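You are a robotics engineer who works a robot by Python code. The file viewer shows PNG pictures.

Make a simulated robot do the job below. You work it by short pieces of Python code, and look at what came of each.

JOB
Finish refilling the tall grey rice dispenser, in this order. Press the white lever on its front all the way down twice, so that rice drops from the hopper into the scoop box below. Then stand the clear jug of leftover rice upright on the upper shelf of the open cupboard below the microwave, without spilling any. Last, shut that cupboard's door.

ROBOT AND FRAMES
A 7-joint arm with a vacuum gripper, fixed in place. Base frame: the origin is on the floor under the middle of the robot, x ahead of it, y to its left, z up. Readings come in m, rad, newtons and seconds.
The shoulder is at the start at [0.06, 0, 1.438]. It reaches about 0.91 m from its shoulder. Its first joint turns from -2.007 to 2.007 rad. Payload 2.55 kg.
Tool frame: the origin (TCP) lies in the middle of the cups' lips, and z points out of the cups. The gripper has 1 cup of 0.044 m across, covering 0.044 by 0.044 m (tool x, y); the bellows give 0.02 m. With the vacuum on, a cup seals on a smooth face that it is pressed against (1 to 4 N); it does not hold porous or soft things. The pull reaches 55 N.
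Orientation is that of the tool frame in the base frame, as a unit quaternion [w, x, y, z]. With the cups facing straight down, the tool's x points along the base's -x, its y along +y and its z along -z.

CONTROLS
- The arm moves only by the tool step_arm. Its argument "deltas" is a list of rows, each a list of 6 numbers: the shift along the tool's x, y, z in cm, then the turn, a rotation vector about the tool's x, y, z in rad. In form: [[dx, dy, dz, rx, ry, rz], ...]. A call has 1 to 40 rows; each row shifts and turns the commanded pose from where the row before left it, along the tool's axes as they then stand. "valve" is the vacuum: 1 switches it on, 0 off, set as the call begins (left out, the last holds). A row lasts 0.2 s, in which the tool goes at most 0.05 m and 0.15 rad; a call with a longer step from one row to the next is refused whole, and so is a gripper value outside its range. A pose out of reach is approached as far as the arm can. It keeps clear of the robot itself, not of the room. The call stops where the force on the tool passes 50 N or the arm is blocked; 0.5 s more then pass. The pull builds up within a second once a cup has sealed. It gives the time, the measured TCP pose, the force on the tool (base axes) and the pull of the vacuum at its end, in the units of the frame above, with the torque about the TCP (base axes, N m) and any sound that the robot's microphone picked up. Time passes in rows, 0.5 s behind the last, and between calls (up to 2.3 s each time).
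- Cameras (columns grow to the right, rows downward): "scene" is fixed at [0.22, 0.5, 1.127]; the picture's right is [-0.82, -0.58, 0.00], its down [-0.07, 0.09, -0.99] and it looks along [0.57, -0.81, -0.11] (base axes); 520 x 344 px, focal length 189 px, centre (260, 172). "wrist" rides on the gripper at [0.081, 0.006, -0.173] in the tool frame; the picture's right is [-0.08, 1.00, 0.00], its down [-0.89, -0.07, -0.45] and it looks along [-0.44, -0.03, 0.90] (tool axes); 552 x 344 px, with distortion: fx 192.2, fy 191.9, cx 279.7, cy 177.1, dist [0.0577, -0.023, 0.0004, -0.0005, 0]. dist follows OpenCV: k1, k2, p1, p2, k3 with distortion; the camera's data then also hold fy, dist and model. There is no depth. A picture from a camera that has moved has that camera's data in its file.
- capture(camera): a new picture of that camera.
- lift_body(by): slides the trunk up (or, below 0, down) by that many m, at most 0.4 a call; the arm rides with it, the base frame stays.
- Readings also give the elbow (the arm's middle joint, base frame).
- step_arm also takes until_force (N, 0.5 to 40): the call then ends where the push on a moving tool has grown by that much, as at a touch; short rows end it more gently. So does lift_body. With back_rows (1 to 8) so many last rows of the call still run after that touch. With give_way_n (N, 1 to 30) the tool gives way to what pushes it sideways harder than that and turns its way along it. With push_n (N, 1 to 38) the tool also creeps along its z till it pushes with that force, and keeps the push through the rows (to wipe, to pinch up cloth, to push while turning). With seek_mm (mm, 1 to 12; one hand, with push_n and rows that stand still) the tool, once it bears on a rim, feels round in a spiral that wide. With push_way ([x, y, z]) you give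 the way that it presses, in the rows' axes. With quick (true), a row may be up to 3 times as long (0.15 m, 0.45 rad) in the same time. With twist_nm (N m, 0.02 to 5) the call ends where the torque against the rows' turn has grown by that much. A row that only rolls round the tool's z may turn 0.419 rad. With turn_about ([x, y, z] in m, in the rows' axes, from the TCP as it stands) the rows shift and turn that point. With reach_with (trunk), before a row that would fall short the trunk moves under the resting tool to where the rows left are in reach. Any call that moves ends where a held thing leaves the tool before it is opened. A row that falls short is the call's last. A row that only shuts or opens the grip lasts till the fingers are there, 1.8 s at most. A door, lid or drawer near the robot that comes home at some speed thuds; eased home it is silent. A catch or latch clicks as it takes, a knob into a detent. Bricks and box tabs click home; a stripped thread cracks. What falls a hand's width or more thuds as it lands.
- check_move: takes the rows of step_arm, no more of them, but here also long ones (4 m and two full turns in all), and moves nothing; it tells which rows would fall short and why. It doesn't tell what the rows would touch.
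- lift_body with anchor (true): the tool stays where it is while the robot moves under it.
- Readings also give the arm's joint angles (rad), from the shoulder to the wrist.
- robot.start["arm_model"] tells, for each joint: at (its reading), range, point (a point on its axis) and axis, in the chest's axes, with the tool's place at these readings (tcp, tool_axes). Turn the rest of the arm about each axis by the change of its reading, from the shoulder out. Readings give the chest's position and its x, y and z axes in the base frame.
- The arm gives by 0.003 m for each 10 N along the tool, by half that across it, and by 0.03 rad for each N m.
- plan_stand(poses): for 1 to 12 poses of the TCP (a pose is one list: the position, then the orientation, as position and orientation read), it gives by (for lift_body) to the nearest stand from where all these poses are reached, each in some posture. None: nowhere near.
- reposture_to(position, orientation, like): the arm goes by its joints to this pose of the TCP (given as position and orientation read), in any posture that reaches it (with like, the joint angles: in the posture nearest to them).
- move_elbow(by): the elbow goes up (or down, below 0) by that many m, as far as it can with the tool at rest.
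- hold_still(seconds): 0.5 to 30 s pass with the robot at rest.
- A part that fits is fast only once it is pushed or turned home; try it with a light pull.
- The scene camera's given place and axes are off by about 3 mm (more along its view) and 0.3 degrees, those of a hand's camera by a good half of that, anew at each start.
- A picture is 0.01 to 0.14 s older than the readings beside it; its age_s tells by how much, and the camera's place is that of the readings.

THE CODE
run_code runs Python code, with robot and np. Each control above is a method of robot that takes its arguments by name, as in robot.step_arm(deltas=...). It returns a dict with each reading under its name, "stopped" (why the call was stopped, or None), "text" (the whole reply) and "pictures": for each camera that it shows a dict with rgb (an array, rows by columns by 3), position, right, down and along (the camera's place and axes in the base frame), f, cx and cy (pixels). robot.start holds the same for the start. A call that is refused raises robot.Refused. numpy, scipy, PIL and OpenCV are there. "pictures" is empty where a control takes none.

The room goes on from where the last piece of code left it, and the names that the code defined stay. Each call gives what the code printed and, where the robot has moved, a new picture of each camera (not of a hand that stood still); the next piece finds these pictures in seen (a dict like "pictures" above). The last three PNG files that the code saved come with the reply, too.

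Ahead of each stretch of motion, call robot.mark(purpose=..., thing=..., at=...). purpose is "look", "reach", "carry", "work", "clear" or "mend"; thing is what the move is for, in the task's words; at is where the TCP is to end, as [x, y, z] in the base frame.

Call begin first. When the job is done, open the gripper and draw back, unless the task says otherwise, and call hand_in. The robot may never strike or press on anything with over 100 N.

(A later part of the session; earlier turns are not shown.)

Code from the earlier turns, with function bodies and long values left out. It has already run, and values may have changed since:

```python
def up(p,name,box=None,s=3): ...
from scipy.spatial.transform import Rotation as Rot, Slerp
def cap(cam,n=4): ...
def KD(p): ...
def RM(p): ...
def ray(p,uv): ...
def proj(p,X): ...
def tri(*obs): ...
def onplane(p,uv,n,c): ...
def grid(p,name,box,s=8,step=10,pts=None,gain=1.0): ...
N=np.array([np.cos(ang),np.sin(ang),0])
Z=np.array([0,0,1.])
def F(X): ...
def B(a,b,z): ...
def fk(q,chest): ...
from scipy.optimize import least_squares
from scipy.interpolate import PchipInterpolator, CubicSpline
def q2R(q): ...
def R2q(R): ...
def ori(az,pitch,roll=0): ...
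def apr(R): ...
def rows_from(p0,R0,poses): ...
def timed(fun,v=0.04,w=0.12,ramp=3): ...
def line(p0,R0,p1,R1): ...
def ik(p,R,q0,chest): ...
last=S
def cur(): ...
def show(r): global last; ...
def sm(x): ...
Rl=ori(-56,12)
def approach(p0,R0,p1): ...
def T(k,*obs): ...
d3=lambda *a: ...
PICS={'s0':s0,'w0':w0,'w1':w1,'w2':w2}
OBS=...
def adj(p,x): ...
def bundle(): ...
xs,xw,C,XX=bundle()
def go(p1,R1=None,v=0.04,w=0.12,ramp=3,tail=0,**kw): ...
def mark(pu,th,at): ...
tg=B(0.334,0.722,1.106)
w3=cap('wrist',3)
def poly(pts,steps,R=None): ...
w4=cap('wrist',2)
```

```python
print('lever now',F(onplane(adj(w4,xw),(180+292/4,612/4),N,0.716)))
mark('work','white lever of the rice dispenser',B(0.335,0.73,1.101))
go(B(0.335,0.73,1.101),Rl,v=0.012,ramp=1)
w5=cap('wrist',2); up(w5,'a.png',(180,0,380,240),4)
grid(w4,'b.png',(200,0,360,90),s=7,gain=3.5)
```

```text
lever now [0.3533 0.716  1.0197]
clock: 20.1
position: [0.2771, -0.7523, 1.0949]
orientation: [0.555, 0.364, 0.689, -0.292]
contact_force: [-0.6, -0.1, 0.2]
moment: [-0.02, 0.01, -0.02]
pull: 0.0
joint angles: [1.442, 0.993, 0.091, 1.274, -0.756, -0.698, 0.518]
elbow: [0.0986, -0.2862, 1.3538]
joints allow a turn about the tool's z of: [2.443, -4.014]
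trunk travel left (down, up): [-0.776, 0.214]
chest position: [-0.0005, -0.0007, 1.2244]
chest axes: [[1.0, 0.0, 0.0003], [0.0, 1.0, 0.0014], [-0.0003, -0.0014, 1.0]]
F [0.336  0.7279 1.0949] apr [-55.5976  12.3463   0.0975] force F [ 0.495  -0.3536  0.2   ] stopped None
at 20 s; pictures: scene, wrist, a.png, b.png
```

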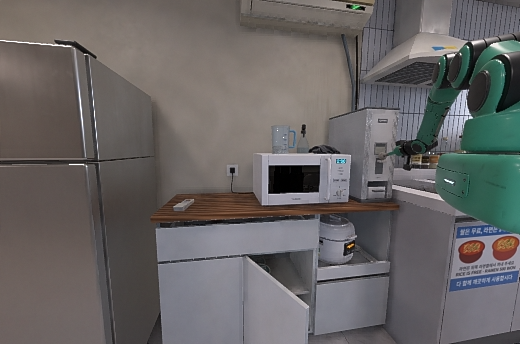

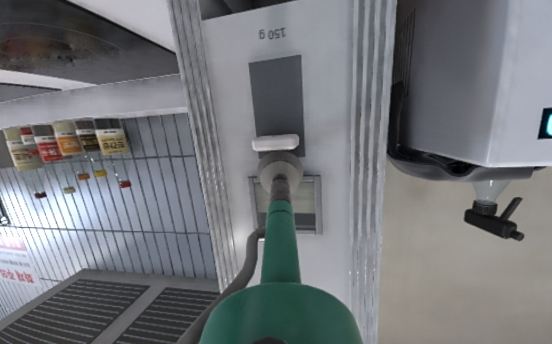

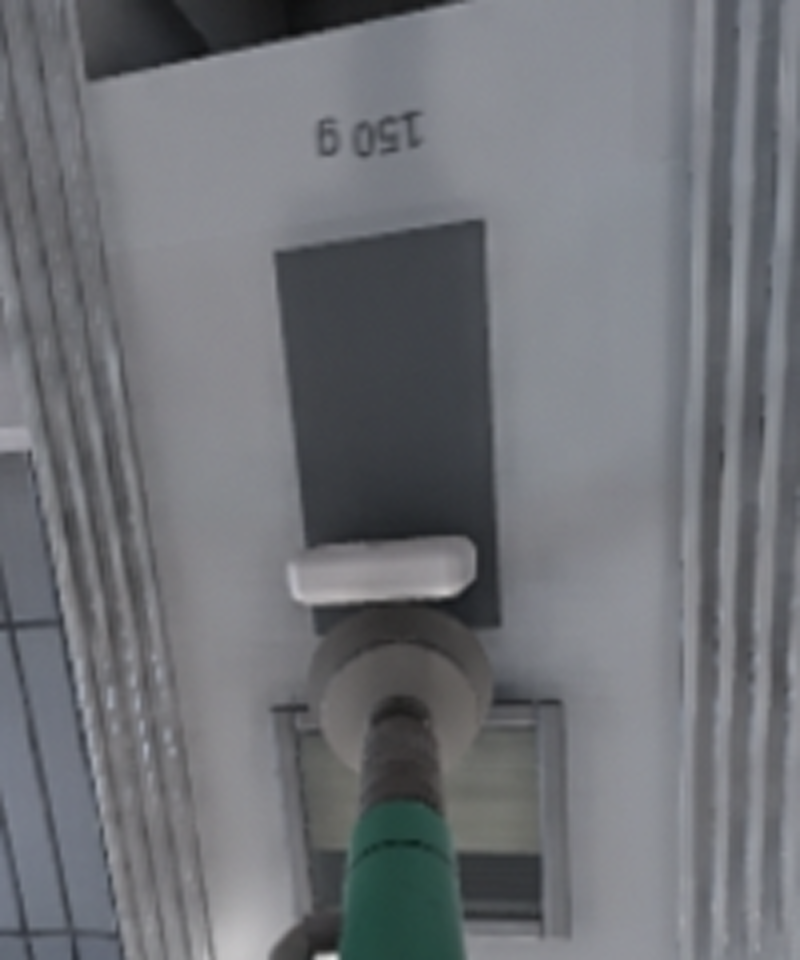

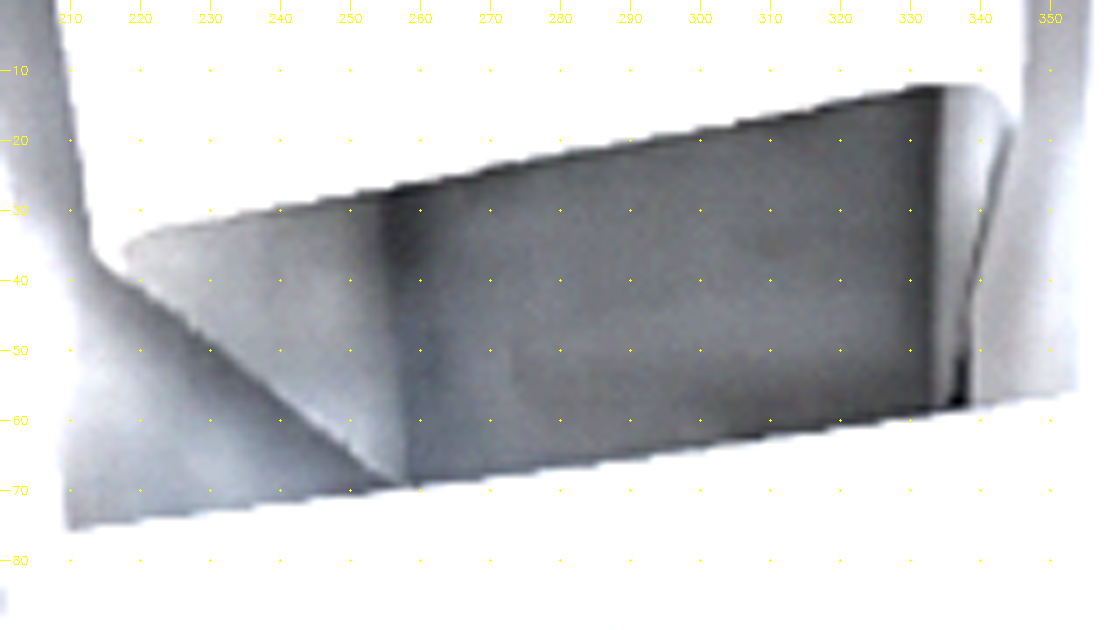

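```python
print('lever now',F(onplane(adj(w5,xw),(180+288/4,582/4),N,0.716)))
mark('work','white lever of the rice dispenser',B(0.336,0.730,1.038))
show(robot.step_arm(deltas=poly([B(0.335,0.730,1.05),B(0.335,0.730,1.012)],[0.005,0.0025]),until_force=15))
w6=cap('wrist',3); up(w6,'a.png',(180,0,380,240),4)
grid(w6,'b.png',(200,0,360,90),s=7,gain=3.5)
```

```text
lever now [0.3555 0.716  1.0647]
clock: 25.1
position: [0.2822, -0.7569, 1.0417]
orientation: [0.562, 0.358, 0.683, -0.299]
contact_force: [-0.9, 2.2, 7.5]
moment: [0.07, 0.08, 0.0]
pull: 0.2
joint angles: [1.436, 1.136, 0.115, 1.159, -0.695, -0.756, 0.443]
elbow: [0.1006, -0.3016, 1.3055]
joints allow a turn about the tool's z of: [2.443, -3.491]
trunk travel left (down, up): [-0.776, 0.214]
chest position: [-0.0015, 0.0007, 1.2239]
chest axes: [[1.0, -0.0001, 0.0008], [0.0001, 1.0, 0.0002], [-0.0008, -0.0002, 1.0]]
heard: thud
stopped in row 23: the force on the tool changed by as much as was asked; the commanded pose now lies on the row's line, as far along as the tool got
F [0.3357 0.7348 1.0417] apr [-55.6759  10.9194  -0.3526] force F [-0.9192 -2.192   7.5   ] stopped stopped in row 23: the force on the tool changed by as much as was asked; the commanded pose now lies on the row's line, as far along as the tool got
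at 25 s; pictures: scene, wrist, a.png, b.png
```

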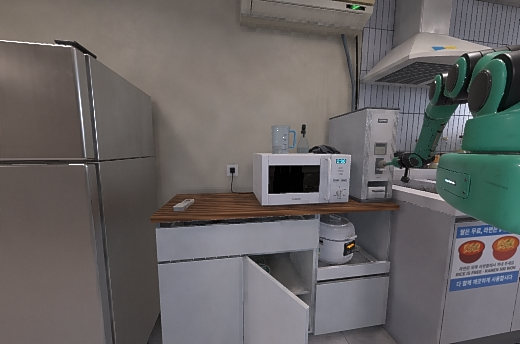

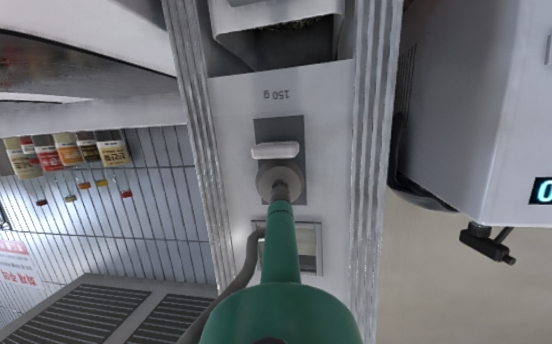

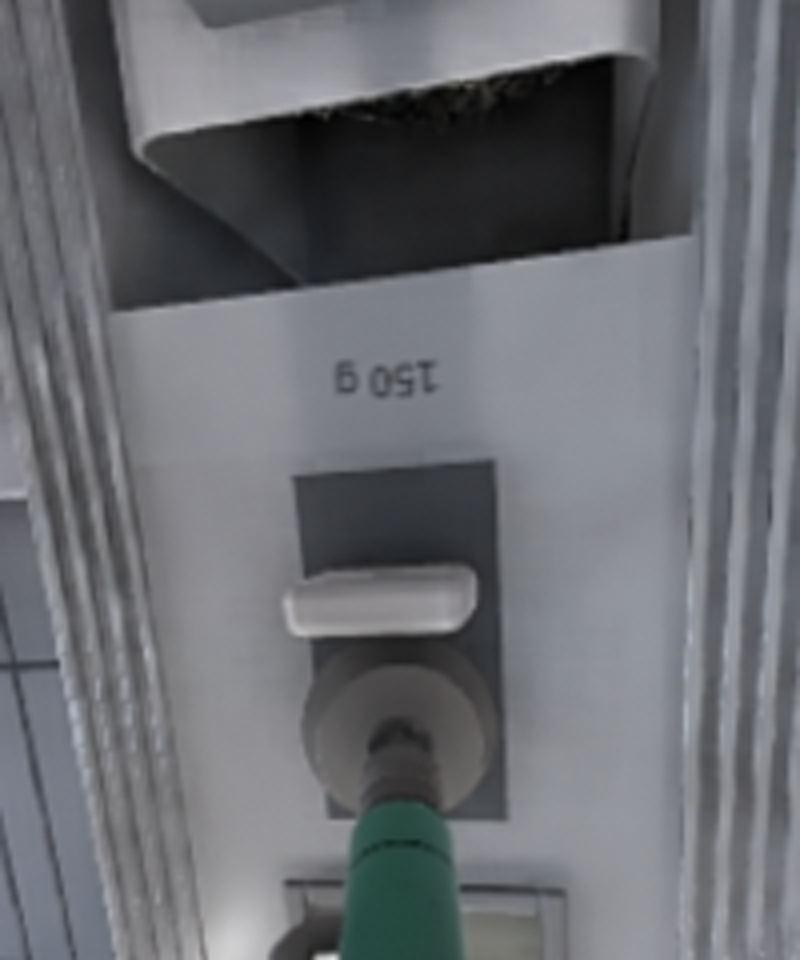

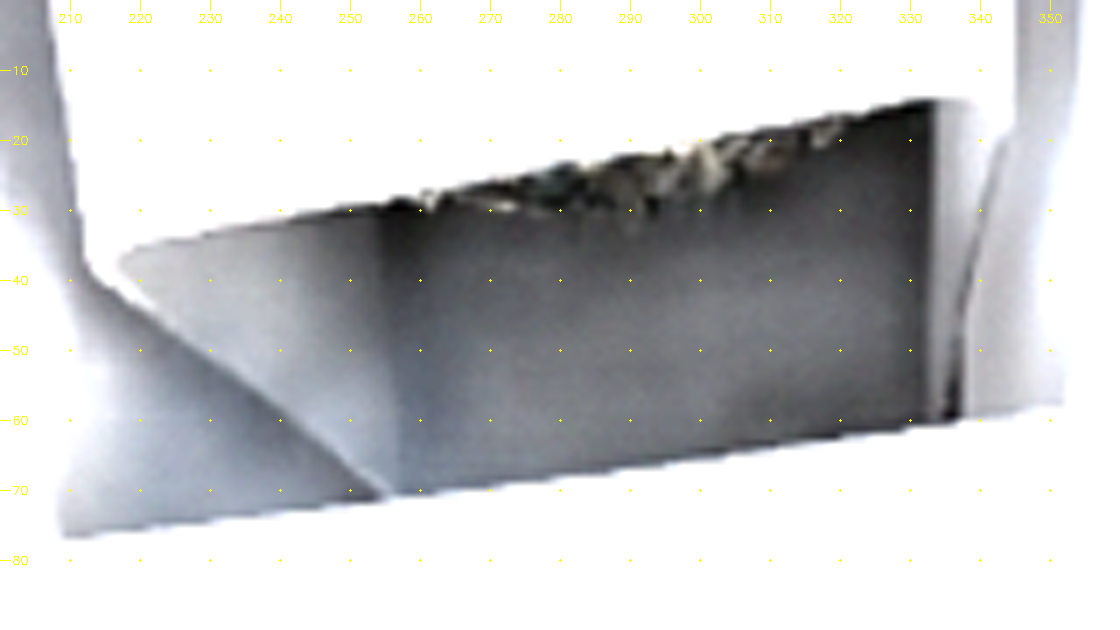

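```python
def spline(pts,Rs):
    pts=np.array(pts); d=np.r_[0,np.cumsum(np.linalg.norm(np.diff(pts,axis=0),axis=1))]; d/=d[-1]
    f=PchipInterpolator(d,np.array([F(p) for p in pts])); sl=Slerp(d,Rot.from_matrix(Rs))
    return lambda s:(B(*f(s)),sl(np.clip(s,0,1)).as_matrix())
Rj=ori(-40,-1.5)
pc=B(0.336,0.731,1.037); Rc=ori(-55.7,12.2)
prej=B(-0.212,0.838,1.19)-0.14*Rj[:,2]
poses=timed(spline([pc,B(0.336,0.729,1.10),B(0.27,0.66,1.145),B(-0.08,0.645,1.18),prej],[Rc,Rc,ori(-55,10),ori(-44,2),Rj]),v=0.036,ramp=4)
rows=rows_from(pc,Rc,poses)
t=robot.check_move(deltas=rows)['text'];print(len(rows),t)
if 'every row' in t:
    mark('reach','clear jug of leftover rice',prej)
    show(robot.step_arm(deltas=rows))
    w7=cap('wrist',4); s7=cap('scene',4)
    grid(w7,'a.png',(170,60,370,230),s=6); grid(s7,'b.png',(250,100,420,215),s=7)
```

```text
23 every row is in reach
clock: 30.9
position: [0.6373, -0.3515, 1.1808]
orientation: [0.676, 0.234, 0.652, -0.251]
contact_force: [0.0, -0.5, -0.3]
moment: [0.01, 0.01, 0.01]
pull: 0.0
joint angles: [0.449, 0.529, 0.37, 1.738, 0.279, -1.126, -0.143]
elbow: [0.2653, -0.0971, 1.4254]
joints allow a turn about the tool's z of: [3.142, -2.793]
trunk travel left (down, up): [-0.776, 0.214]
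chest position: [0.0016, 0.0005, 1.225]
chest axes: [[1.0, 0.0, -0.0009], [0.0, 1.0, -0.0002], [0.0009, 0.0002, 1.0]]
F [-0.2021  0.6992  1.1808] apr [-40.1129  -2.2995  -0.6272] force F [ 0.3536  0.3536 -0.3   ] stopped None
at 31 s; pictures: scene, wrist, a.png, b.png
```

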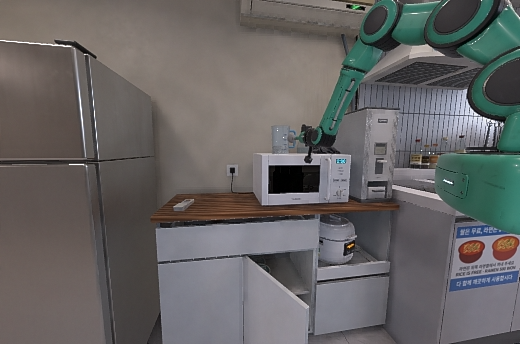

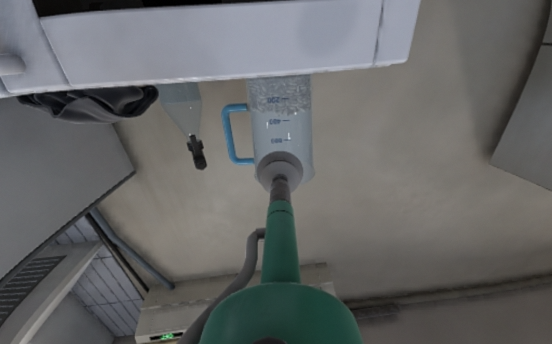

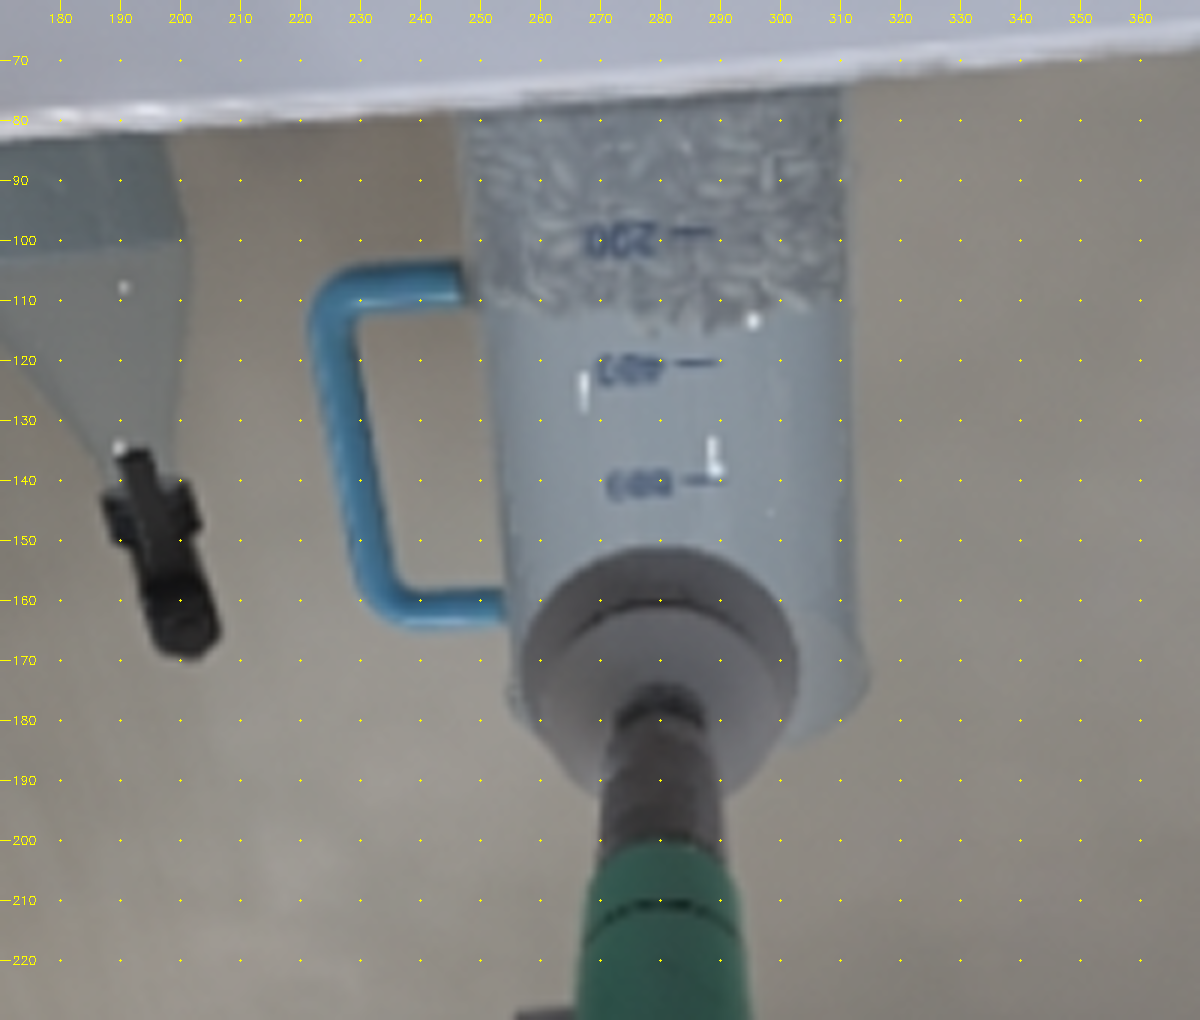

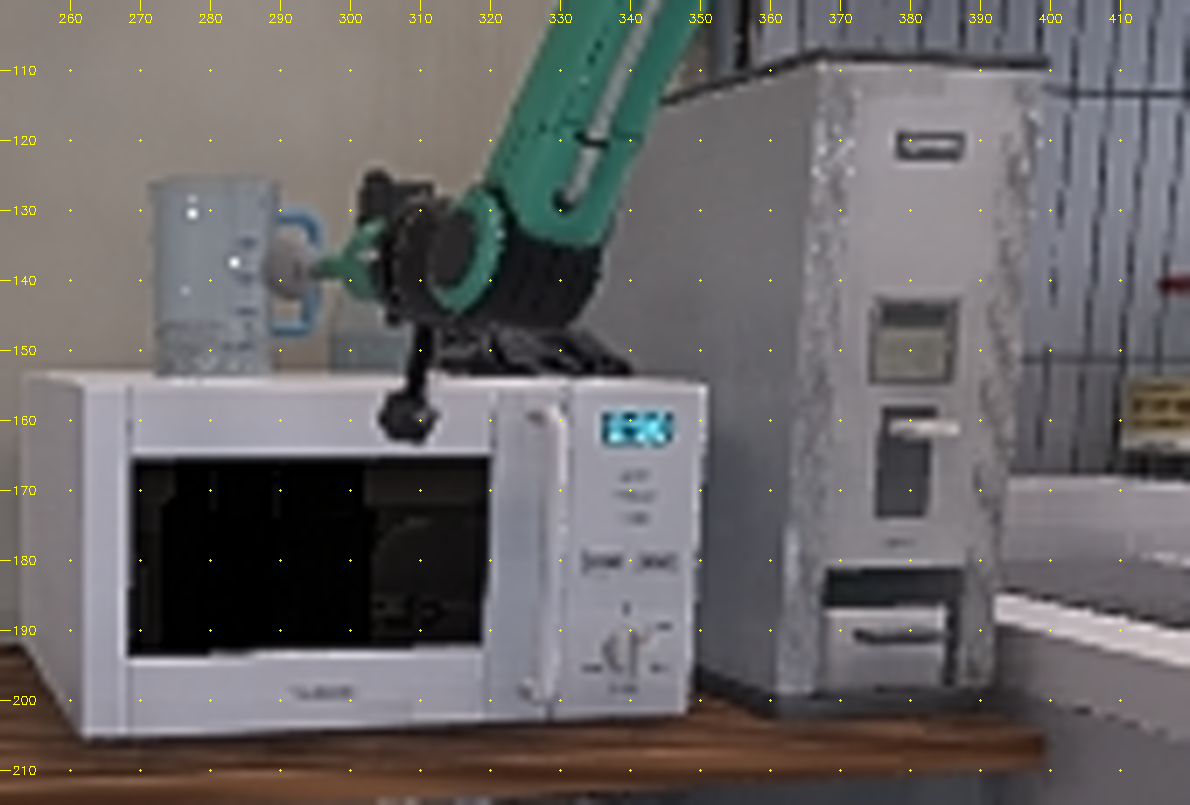

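```python
PICS['w7']=w7; PICS['w3']=w3
OBS['mark2']['w7']=(276.5,141); OBS['mark3']['w7']=(275,121.5)
OBS['mark4']={'s0':(284.6,149.4),'w0':(166.3,275.7),'w7':(273.3,100)}
OBS['slotBL']['w3']=(301,40);OBS['slotBR']['w3']=(249,49.2);OBS['slotTL']['w3']=(305.2,142.8);OBS['slotTR']['w3']=(259.3,146)
OBS['bottlecap']['w7']=(195.5,145.5)
xs,xw,C,XX=bundle()
for k in('mark2','mark3','mark4','shelfFR','drawerBR','doortip'):print(k,F(XX[k]))
sil={'w7':[(248,80),(251.7,120),(253.9,150),(310.6,80),(311.7,120),(312.6,150)],'s0':[(272.2,150),(288.7,143),(272,135),(289.2,135)],'w0':[(133,300),(122,315),(175,299),(163,328)]}
def res(x):
    r=[]
    for c,l in sil.items():
        for uv in l:
            o,d=ray(C[c],uv); c2=B(x[0],x[1],0)[:2]; t=((c2-o[:2])@d[:2])/(d[:2]@d[:2]); X=o+t*d
            r.append((np.linalg.norm(X[:2]-c2)-(x[2]+x[3]*(X[2]-1.18)))/t*190)
    return np.array(r)
r=least_squares(res,[-0.212,0.838,0.048,0.02]);print(r.x,r.fun); JUG=r.x
print('handle',F(onplane(C['w7'],(221.3,114),N,JUG[1])),'rim',F(onplane(C['w7'],(315,173),N,JUG[1])),F(onplane(C['w7'],(254,176),N,JUG[1])),'mw top',F(onplane(C['w7'],(280,76.5),N,0.752)))
```

```text
cost 22.713167288407256 194 [ 0.0008  0.0015  0.0048 -0.003  -0.0034 -0.0036] [ 0.0018  0.0009  0.0046 -0.0004 -0.0012 -0.0018]
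mark2 [-0.2069  0.7931  1.1786]
mark3 [-0.207   0.7945  1.1524]
mark4 [-0.207   0.7941  1.1259]
shelfFR [-0.0522  0.765   0.3053]
drawerBR [-0.0379  0.7209  0.5939]
doortip [-0.2411  0.3711  0.5762]
[-0.2194  0.8377  0.047   0.0517] [ 0.0276 -0.1043  0.2863 -0.0012 -0.1735 -0.309   0.2227 -0.0939 -0.1825
 -0.1689 -0.1349 -0.1526  0.3811  0.6673]
handle [-0.1307  0.8377  1.1448] rim [-0.274   0.8377  1.2596] [-0.1643  0.8377  1.2533] mw top [-0.2133  0.752   1.0997]
at 31 s; pictures: none, as the robot has not moved
```

```python
Rj=ori(-40,-2.2); hd=Rj[:,2]*[1,1,0]; hd/=np.linalg.norm(hd)
jc=B(-0.2194,0.8385,1.16); touch=jc-0.046*hd
mark('reach','clear jug of leftover rice',touch)
p0,R0=cur()
poses=timed(spline([p0,touch-0.035*hd,touch-0.010*hd],[R0,Rj,Rj]),v=0.02,ramp=2)+[(touch+d*hd,Rj) for d in(-0.006,-0.003,-0.001,0.001,0.003)]
show(robot.step_arm(deltas=rows_from(p0,R0,poses),valve=1))
print('aim',F(touch))
w8=cap('wrist',3); grid(w8,'a.png',(170,40,370,240),s=5)
```

```text
clock: 33.7
position: [0.7164, -0.4117, 1.1603]
orientation: [0.677, 0.235, 0.653, -0.245]
contact_force: [-0.7, 0.4, -0.3]
moment: [-0.01, -0.03, -0.03]
pull: 0.0
joint angles: [0.49, 0.841, 0.257, 1.342, 0.255, -0.922, -0.166]
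elbow: [0.301, -0.1281, 1.367]
joints allow a turn about the tool's z of: [3.142, -2.793]
trunk travel left (down, up): [-0.776, 0.214]
chest position: [0.0018, 0.0004, 1.225]
chest axes: [[1.0, 0.0, -0.001], [0.0, 1.0, -0.0001], [0.001, 0.0001, 1.0]]
F [-0.2155  0.7977  1.1603] apr [-39.6874  -2.1044  -0.1021] force F [ 0.2121 -0.7778 -0.3   ] stopped None
aim [-0.2154  0.7927  1.16  ]
at 34 s; pictures: scene, wrist, a.png
```

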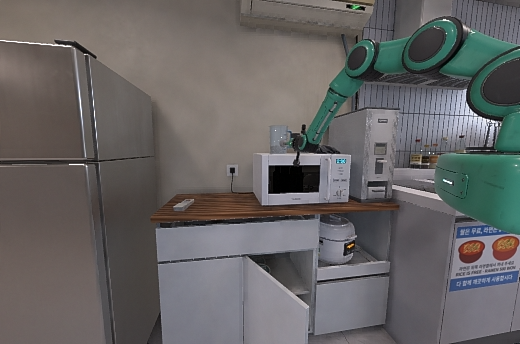

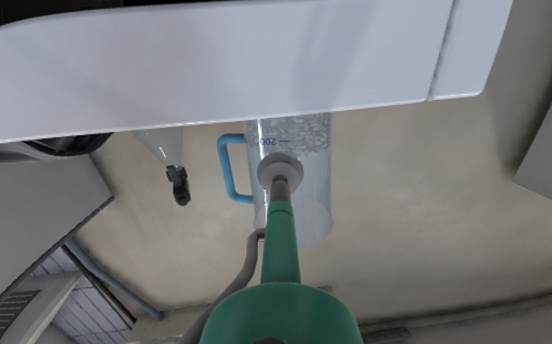

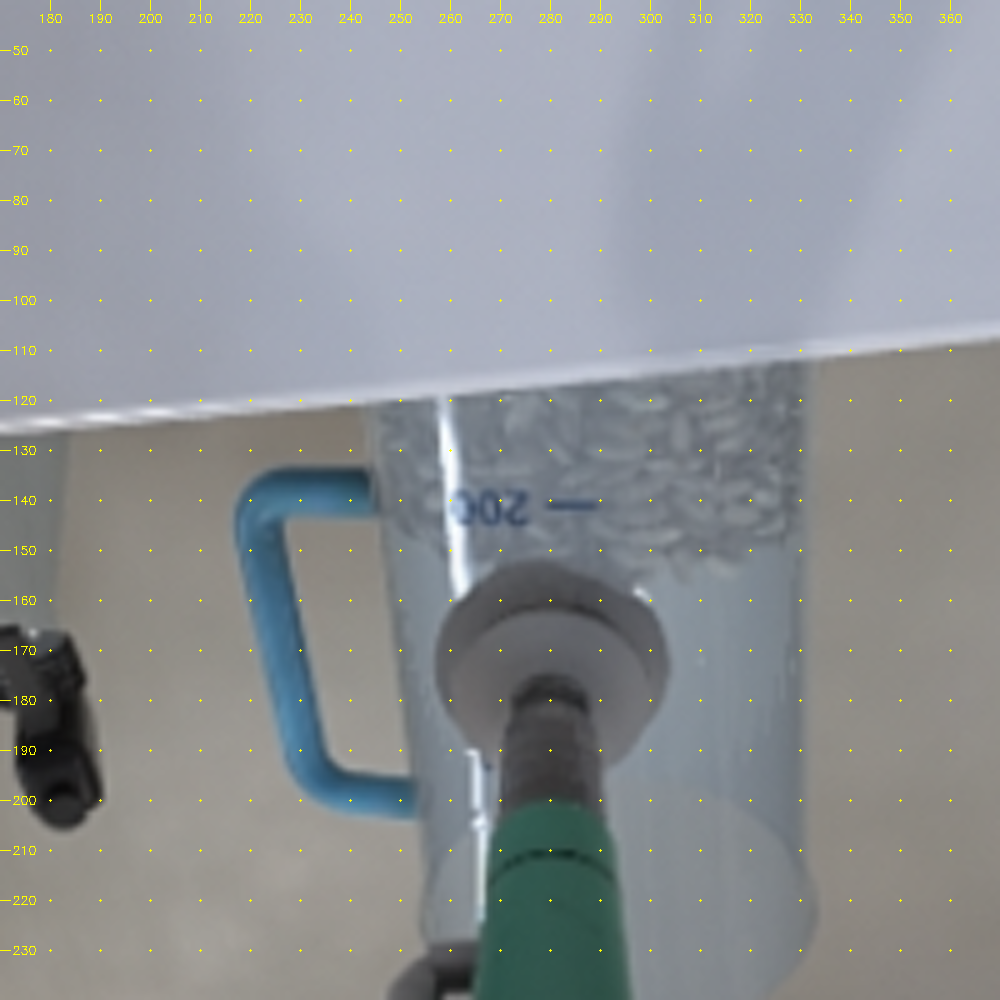

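```python
def jugfit(p,l,x0):
    c=adj(p,xw)
    def res(x):
        r=[]
        for uv in l:
            o,d=ray(c,uv); c2=B(x[0],x[1],0)[:2]; t=((c2-o[:2])@d[:2])/(d[:2]@d[:2]); X=o+t*d
            r.append((np.linalg.norm(X[:2]-c2)-(JUG[2]+JUG[3]*(X[2]-1.18)))/t*190)
        return np.array(r)
    r=least_squares(res,x0); return r.x,r.fun
x,e=jugfit(w8,[(243,122),(246.8,150),(250.8,180),(332.5,115),(331.8,150),(331,190)],[-0.219,0.84]);print(x,e)
p0,R0=cur(); print('jug in tool',R0.T@(B(x[0],x[1],1.16)-p0))
print(proj(adj(w8,xw),[XX['mark4'],p0,p0+0.047*hd]))
```

```text
[-0.2307  0.8304] [ 0.4825  0.0043 -0.5395  0.5759  0.0642 -0.7367]
jug in tool [0.0015 0.0121 0.0339]
[[265.9596 141.4378]
 [278.4976 173.5346]
 [278.4775 155.3469]]
at 34 s; pictures: none, as the robot has not moved
```

```python
s8=cap('scene',6); w8=cap('wrist',6)
grid(s8,'a.png',(255,115,315,165),s=14); grid(s7,'b.png',(255,115,315,165),s=14)
for nm,p,l in (('w7',w7,[(221.3,114),(236,164),(248,80),(310.6,80),(253.9,150),(312.6,150),(315,173),(254,176)]),('w8',w8,[(216.8,146),(236,202),(243,122),(332.5,115),(250.8,180),(331,190),(333.5,222),(253.5,226)])):
    c=adj(p,xw); print(nm,F(c['position']))
    for uv in l: print('  ',uv,F(onplane(c,uv,N,0.838)))
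print(proj(adj(w8,xw),[XX['bottlecap']]))
grid(w8,'c.png',(200,100,350,260),s=7,gain=1.3)
```

```text
w7 [-0.1945  0.5351  1.0932]
   (221.3, 114) [-0.1307  0.838   1.144 ]
   (236, 164) [-0.1374  0.838   1.2262]
   (248, 80) [-0.1763  0.838   1.1025]
   (310.6, 80) [-0.2638  0.838   1.1087]
   (253.9, 150) [-0.1706  0.838   1.2042]
   (312.6, 150) [-0.2688  0.838   1.214 ]
   (315, 173) [-0.2739  0.838   1.2588]
   (254, 176) [-0.1644  0.838   1.2525]
w8 [-0.2078  0.6315  1.0744]
   (216.8, 146) [-0.1534  0.838   1.1393]
   (236, 202) [-0.16   0.838  1.215]
   (243, 122) [-0.1855  0.838   1.1167]
   (332.5, 115) [-0.2801  0.838   1.1188]
   (250.8, 180) [-0.1832  0.838   1.1857]
   (331, 190) [-0.2835  0.838   1.2137]
   (333.5, 222) [-0.2897  0.838   1.2689]
   (253.5, 226) [-0.1762  0.838   1.2582]
[[176.5028 174.2857]]
at 34 s; pictures: a.png, b.png, c.png
```

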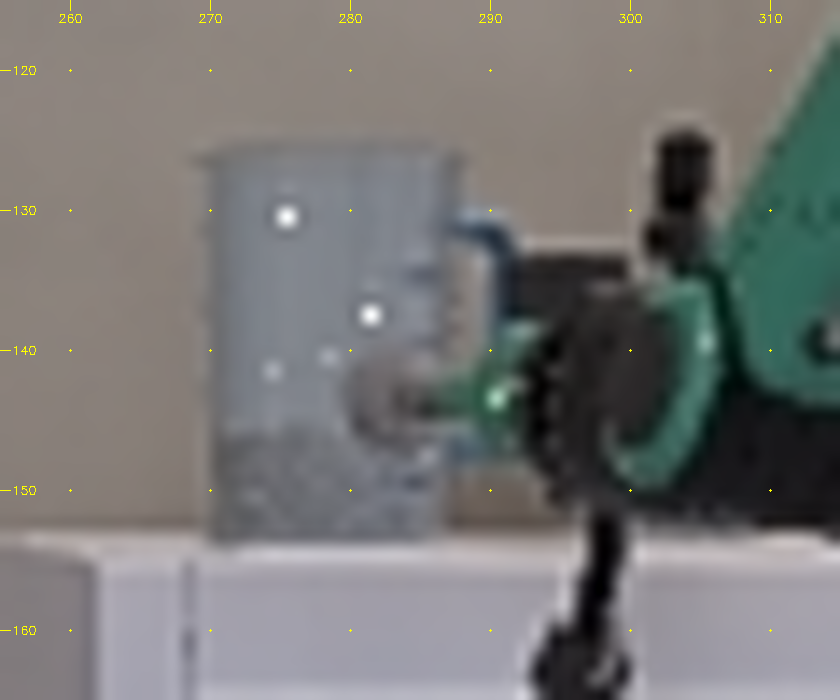

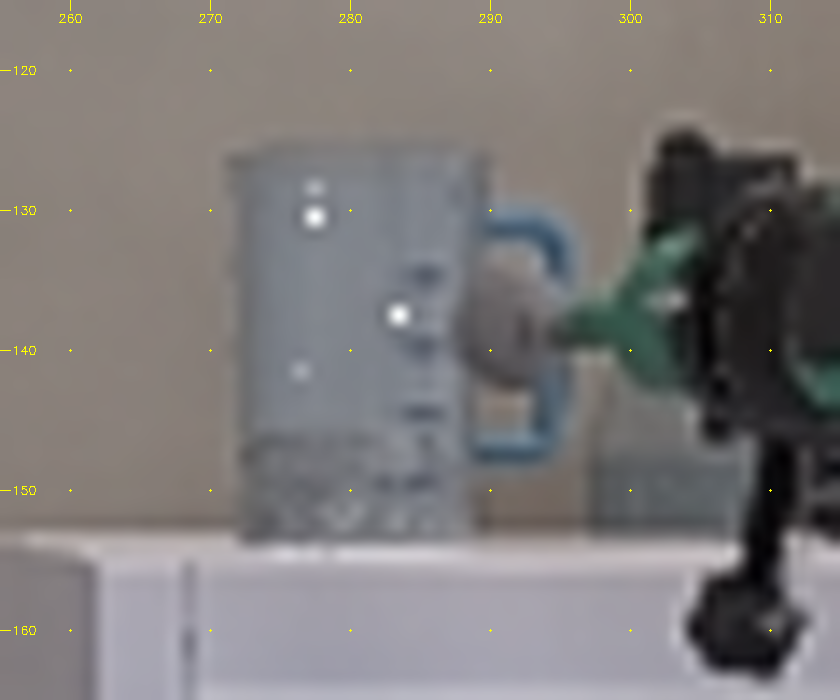

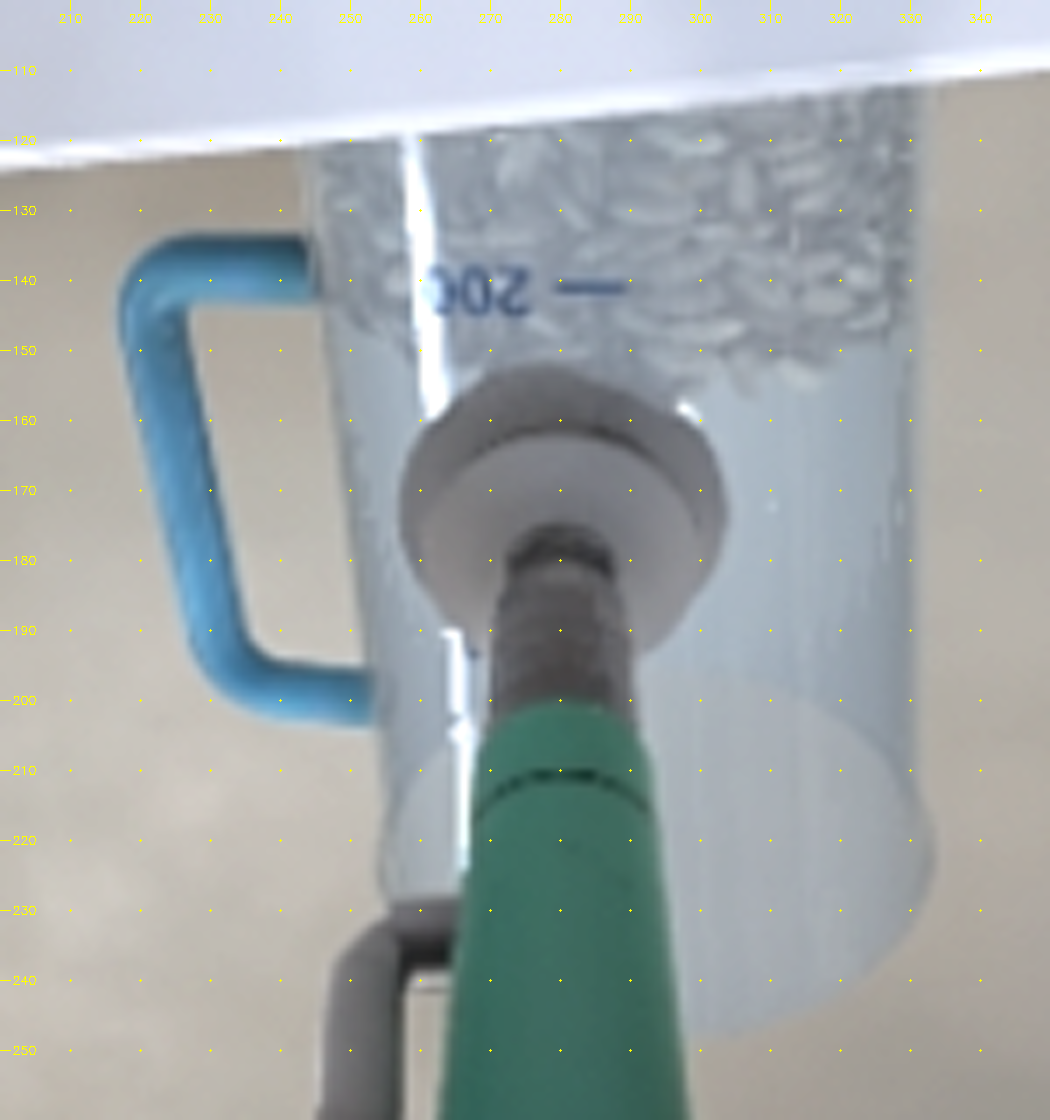

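```python
rs=[robot.capture(camera='scene') for _ in range(8)]
print(rs[0]['text'])
print([ (r.get('contact_force'),r.get('pull')) for r in rs])
C['w8']=adj(w8,xw); C['s8']=adj(s8,xs)
sil2={'w8':[(243,122),(246.8,150),(250.8,180),(332.5,115),(331.8,150),(331,190)],'s8':[(270.1,150),(286.7,151),(269.9,135),(287.2,135)]}
def res(x):
    r=[]
    for sl,cc in ((sil,x[:2]),(sil2,x[4:6])):
      for c,l in sl.items():
        for uv in l:
            o,d=ray(C[c],uv); c2=B(cc[0],cc[1],0)[:2]; t=((c2-o[:2])@d[:2])/(d[:2]@d[:2]); X=o+t*d
            r.append((np.linalg.norm(X[:2]-c2)-(x[2]+x[3]*(X[2]-1.18)))/t*190)
    return np.array(r)
r=least_squares(res,[-0.212,0.838,0.048,0.02,-0.23,0.838]);print(r.x,r.fun.round(1))
print('mark4 now',F(onplane(C['w8'],(268,141.7),Z,XX['mark4'][2])))
print('rim front',F(onplane(C['w8'],(300,247.5),Z,1.256)),'rim back',F(onplane(C['w8'],(295,195.5),Z,1.256)))
for uv,z in(((228,137.7),1.1395),((238,199),1.2245)):print('handle',F(onplane(C['w8'],uv,Z,z)))
for uv in((232,107.5),(238,161.5)):print('handle0',F(onplane(C['w7'],uv,N,0.845)))
```

```text
taken
[(None, None), (None, None), (None, None), (None, None), (None, None), (None, None), (None, None), (None, None)]
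[-0.2196  0.8398  0.0471  0.0419 -0.231   0.833 ] [-0.4 -0.2  0.5 -0.4 -0.2 -0.1 -0.  -0.  -0.3 -0.  -0.2 -0.1  0.3  0.8
  0.3  0.1 -0.2  0.3  0.1 -0.3  0.4  0.1  0.1 -0.4]
mark4 now [-0.2087  0.7928  1.1259]
rim front [-0.2323  0.7895  1.256 ] rim back [-0.2441  0.8967  1.256 ]
handle [-0.1613  0.867   1.1395]
handle [-0.1588  0.8587  1.2245]
handle0 [-0.1467  0.845   1.138 ]
handle0 [-0.1402  0.845   1.2259]
at 34 s; pictures: none, as the robot has not moved
```

```python
show(robot.hold_still(seconds=0.8))
```

```text
clock: 34.5
position: [0.7167, -0.4118, 1.1603]
orientation: [0.677, 0.235, 0.653, -0.245]
contact_force: [0.2, 0.3, 0.6]
mean force: [-0.84, 0.16, -0.02]
moment: [-0.04, 0.0, 0.0]
pull: 0.0
joint angles: [0.49, 0.841, 0.257, 1.34, 0.255, -0.922, -0.164]
elbow: [0.301, -0.1281, 1.367]
trunk travel left (down, up): [-0.776, 0.214]
chest position: [0.0019, 0.0003, 1.225]
chest axes: [[1.0, 0.0, -0.0012], [0.0, 1.0, 0.0], [0.0012, 0.0, 1.0]]
F [-0.2156  0.798   1.1603] apr [-39.6874  -2.1044  -0.1021] force F [-0.3536 -0.0707  0.6   ] stopped None
at 35 s; pictures: scene, wrist
```

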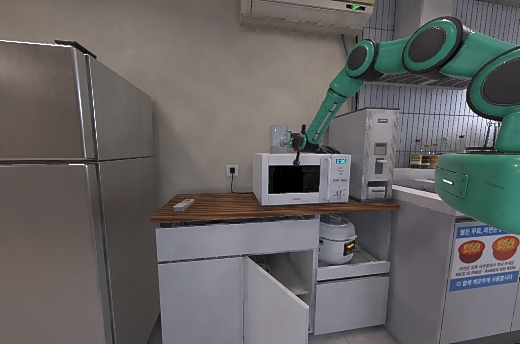

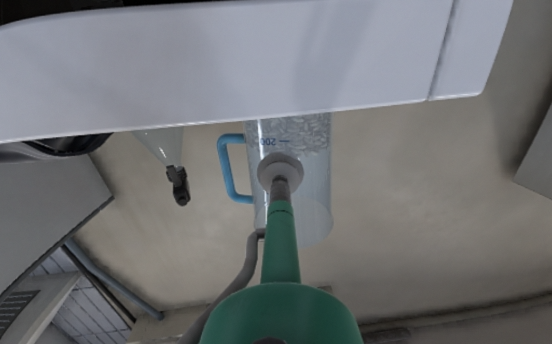

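```python
p0,R0=cur()
mark('mend','clear jug of leftover rice',p0+R0@[0,0.011,0.001])
rows=[[0,0,-0.5],[0,0.1,-0.6],[0,0.45,-0.2],[0,0.45,0.1],[0,0.1,0.3],[0,0,0.25],[0,0,0.2],[0,0,0.2],[0,0,0.2],[0,0,0.15]]
show(robot.step_arm(deltas=[r+[0,0,0] for r in rows],valve=1))
w9=cap('wrist',3); grid(w9,'a.png',(200,100,350,260),s=7,gain=1.3)
```

```text
clock: 37.6
position: [0.7235, -0.4043, 1.1602]
orientation: [0.676, 0.236, 0.654, -0.245]
contact_force: [0.0, 0.2, -0.1]
moment: [0.07, 0.1, -0.04]
pull: 55.1
joint angles: [0.473, 0.874, 0.243, 1.299, 0.286, -0.895, -0.188]
elbow: [0.3074, -0.1272, 1.3618]
joints allow a turn about the tool's z of: [3.142, -2.793]
trunk travel left (down, up): [-0.776, 0.214]
chest position: [-0.0033, 0.0066, 1.2226]
chest axes: [[1.0, 0.0, 0.0027], [0.0, 1.0, -0.0039], [-0.0027, 0.0039, 1.0]]
F [-0.2257  0.7975  1.1602] apr [-39.7641  -1.9241  -0.0795] force F [-0.1414 -0.1414 -0.1   ] stopped None
at 38 s; pictures: scene, wrist, a.png
```

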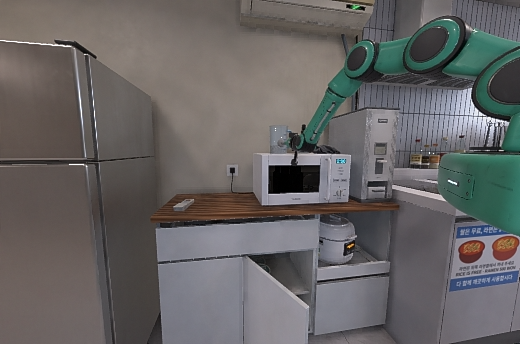

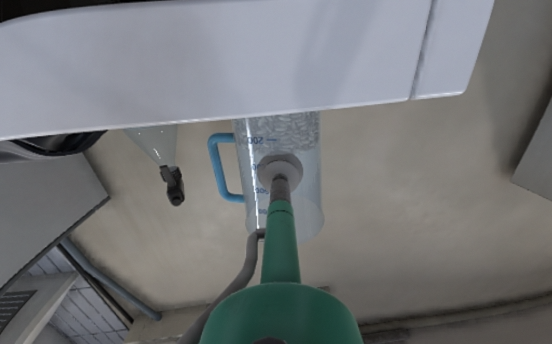

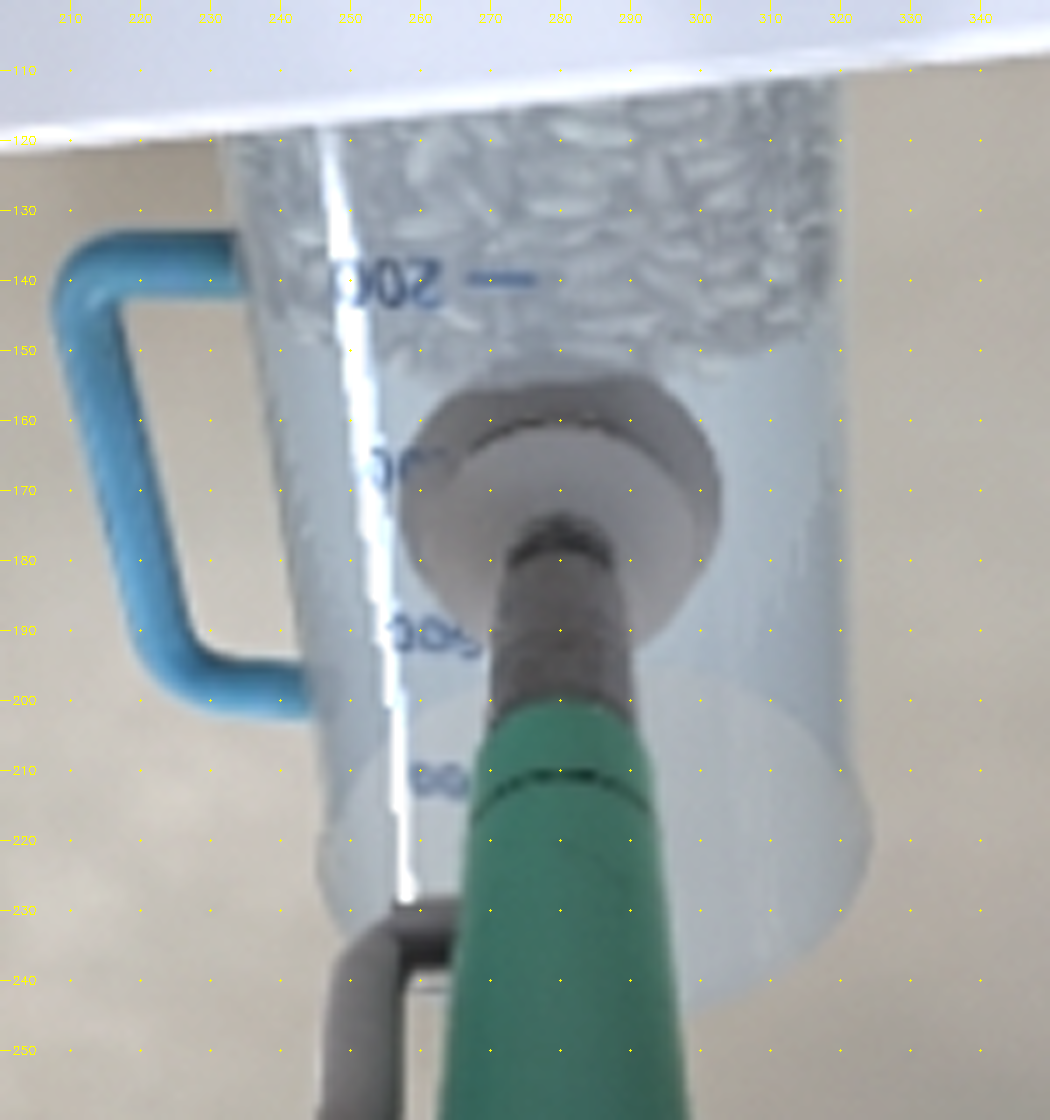

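```python
p0,R0=cur(); Rg=R0.copy(); pg=p0.copy()
out=B(-0.125,0.57,1.185)
poses=timed(spline([p0,B(-0.225,0.79,1.185),B(-0.2,0.69,1.19),out],[R0]*4),v=0.025)
q=np.array(last['joint angles']);ch=np.array(last['chest position'])
for p,R in poses[::3]+poses[-1:]:
    q,e=ik(p,R,q,ch); print(F(p),q.round(2),round(e,3))
print(robot.check_move(deltas=rows_from(p0,R0,poses+[(B(-0.17,0.85,1.135),R0)]))['text'])
mark('carry','clear jug of leftover rice',out)
go(B(-0.225,0.79,1.187),v=0.008,ramp=2,tail=0)
w10=cap('wrist',3); s10=cap('scene',3)
grid(w10,'a.png',(200,90,350,260),s=6,gain=1.3); grid(s10,'b.png',(255,110,315,165),s=14)
```

```text
[-0.2257  0.7966  1.1663] [ 0.47  0.85  0.24  1.31  0.28 -0.89 -0.19] 0.0
[-0.2183  0.7554  1.1886] [ 0.46  0.67  0.29  1.51  0.28 -0.96 -0.18] 0.0
[-0.1978  0.6841  1.19  ] [ 0.45  0.47  0.38  1.79  0.27 -1.11 -0.13] 0.0
[-0.1631  0.6186  1.1886] [ 0.49  0.3   0.45  2.03  0.21 -1.25 -0.08] 0.0
[-0.1291  0.5746  1.1855] [ 0.56  0.2   0.5   2.19  0.13 -1.35 -0.04] 0.0
[-0.125  0.57   1.185] [ 0.57  0.19  0.5   2.21  0.12 -1.37 -0.03] 0.0
every row is in reach
clock: 39.3
position: [0.718, -0.3996, 1.1866]
orientation: [0.678, 0.238, 0.651, -0.244]
contact_force: [0.0, 0.1, -3.2]
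moment: [0.09, 0.11, -0.05]
pull: 54.6
joint angles: [0.469, 0.798, 0.246, 1.353, 0.293, -0.885, -0.192]
elbow: [0.2952, -0.1204, 1.3817]
joints allow a turn about the tool's z of: [3.142, -2.793]
trunk travel left (down, up): [-0.776, 0.214]
chest position: [-0.0035, 0.0068, 1.2226]
chest axes: [[1.0, 0.0, 0.0028], [0.0, 1.0, -0.004], [-0.0028, 0.004, 1.0]]
F [-0.2251  0.7903  1.1866] apr [-39.8749  -2.2229   0.2891] force F [-0.0707 -0.0707 -3.2   ] stopped None
at 39 s; pictures: scene, wrist, a.png, b.png
```

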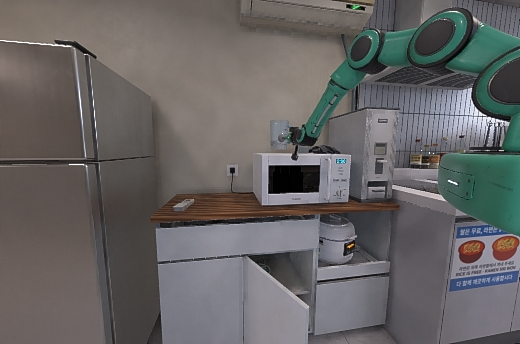

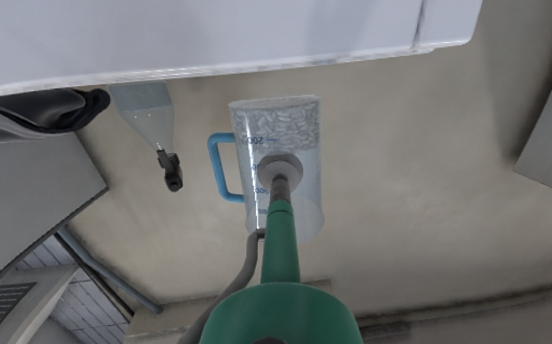

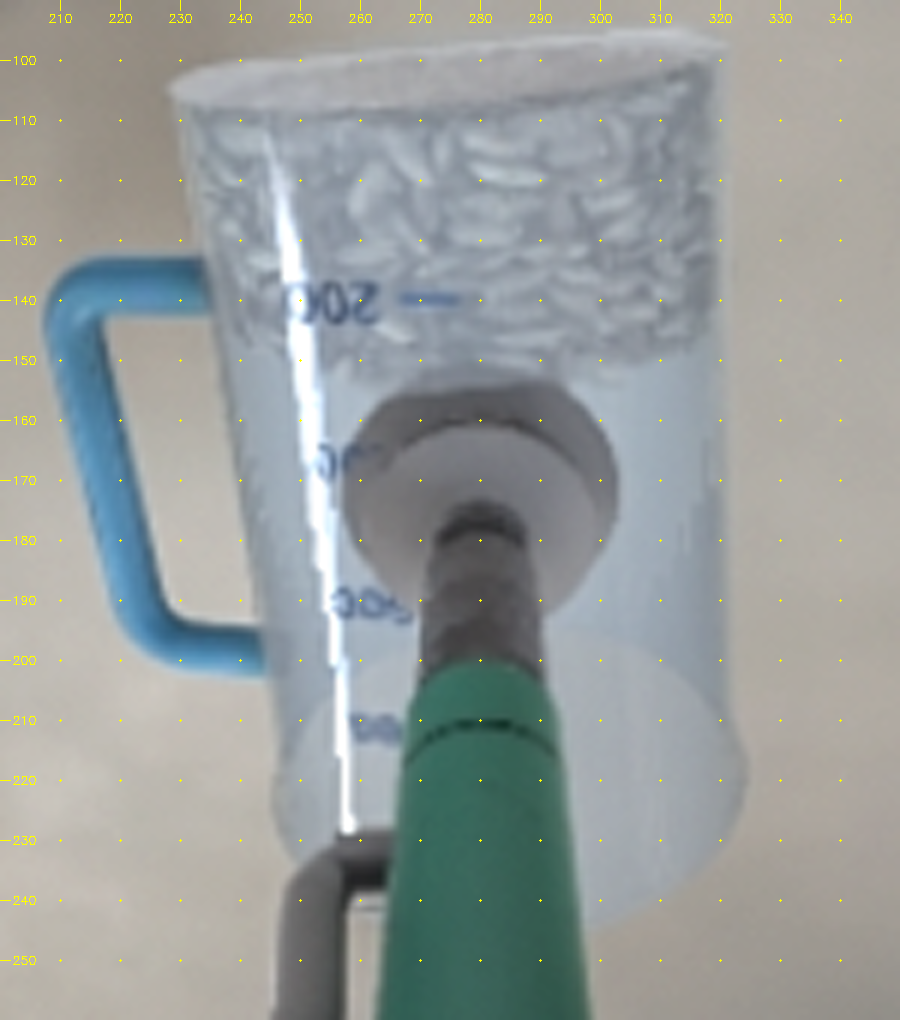

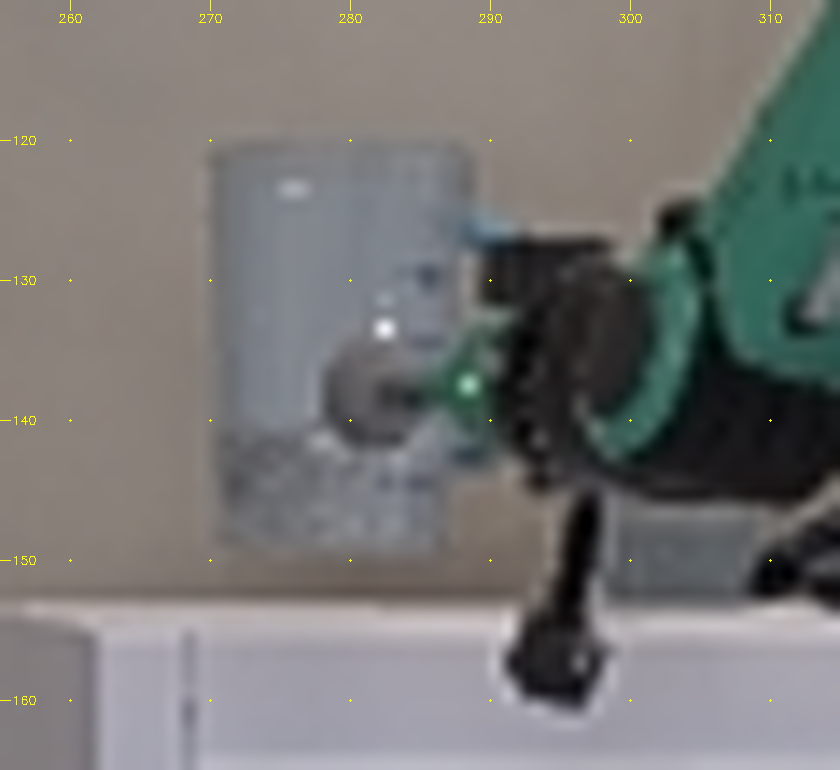

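```python
p0,R0=cur(); Rc=ori(-40,-2.0)
out=B(-0.12,0.57,1.18)
mark('carry','clear jug of leftover rice',B(-0.12,0.57,0.42))
poses=timed(spline([p0,B(-0.195,0.69,1.187),out],[R0,Rc,Rc]),v=0.028)
show(robot.step_arm(deltas=rows_from(p0,R0,poses)))
if last['pull']>40 and not last['stopped'] and np.linalg.norm(cur()[0]-out)<0.01:
    show(robot.lift_body(by=-0.4))
w11=cap('wrist',3); s11=cap('scene',3)
up(w11,'a.png',s=2); up(s11,'b.png',(220,100,520,344),4)
```

```text
clock: 42.2
position: [0.4877, -0.318, 1.1787]
orientation: [0.675, 0.236, 0.654, -0.246]
contact_force: [0.1, -0.4, -3.6]
moment: [0.07, 0.12, -0.05]
pull: 55.0
joint angles: [0.586, 0.222, 0.503, 2.203, 0.11, -1.386, -0.026]
elbow: [0.199, -0.089, 1.4692]
joints allow a turn about the tool's z of: [2.967, -2.967]
trunk travel left (down, up): [-0.776, 0.214]
chest position: [-0.0041, 0.0051, 1.2236]
chest axes: [[1.0, 0.0, 0.0039], [0.0, 1.0, -0.0044], [-0.0039, 0.0044, 1.0]]
F [-0.12    0.5697  1.1787] apr [-39.8663  -1.8764  -0.1817] force F [ 0.2121  0.3536 -3.6   ] stopped None
clock: 49.5
position: [0.4873, -0.318, 0.7811]
orientation: [0.675, 0.236, 0.654, -0.247]
contact_force: [-0.5, 0.0, -3.5]
moment: [0.11, 0.12, -0.05]
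pull: 54.8
joint angles: [0.585, 0.211, 0.527, 2.199, 0.112, -1.396, -0.026]
elbow: [0.1966, -0.0909, 1.0703]
trunk travel left (down, up): [-0.376, 0.614]
chest position: [-0.0015, 0.0034, 0.8266]
chest axes: [[1.0, 0.0, 0.0024], [0.0, 1.0, -0.003], [-0.0024, 0.003, 1.0]]
F [-0.1197  0.5694  0.7811] apr [-39.9412  -1.9037  -0.2566] force F [ 0.3536 -0.3536 -3.5   ] stopped None
at 50 s; pictures: scene, wrist, a.png, b.png
```

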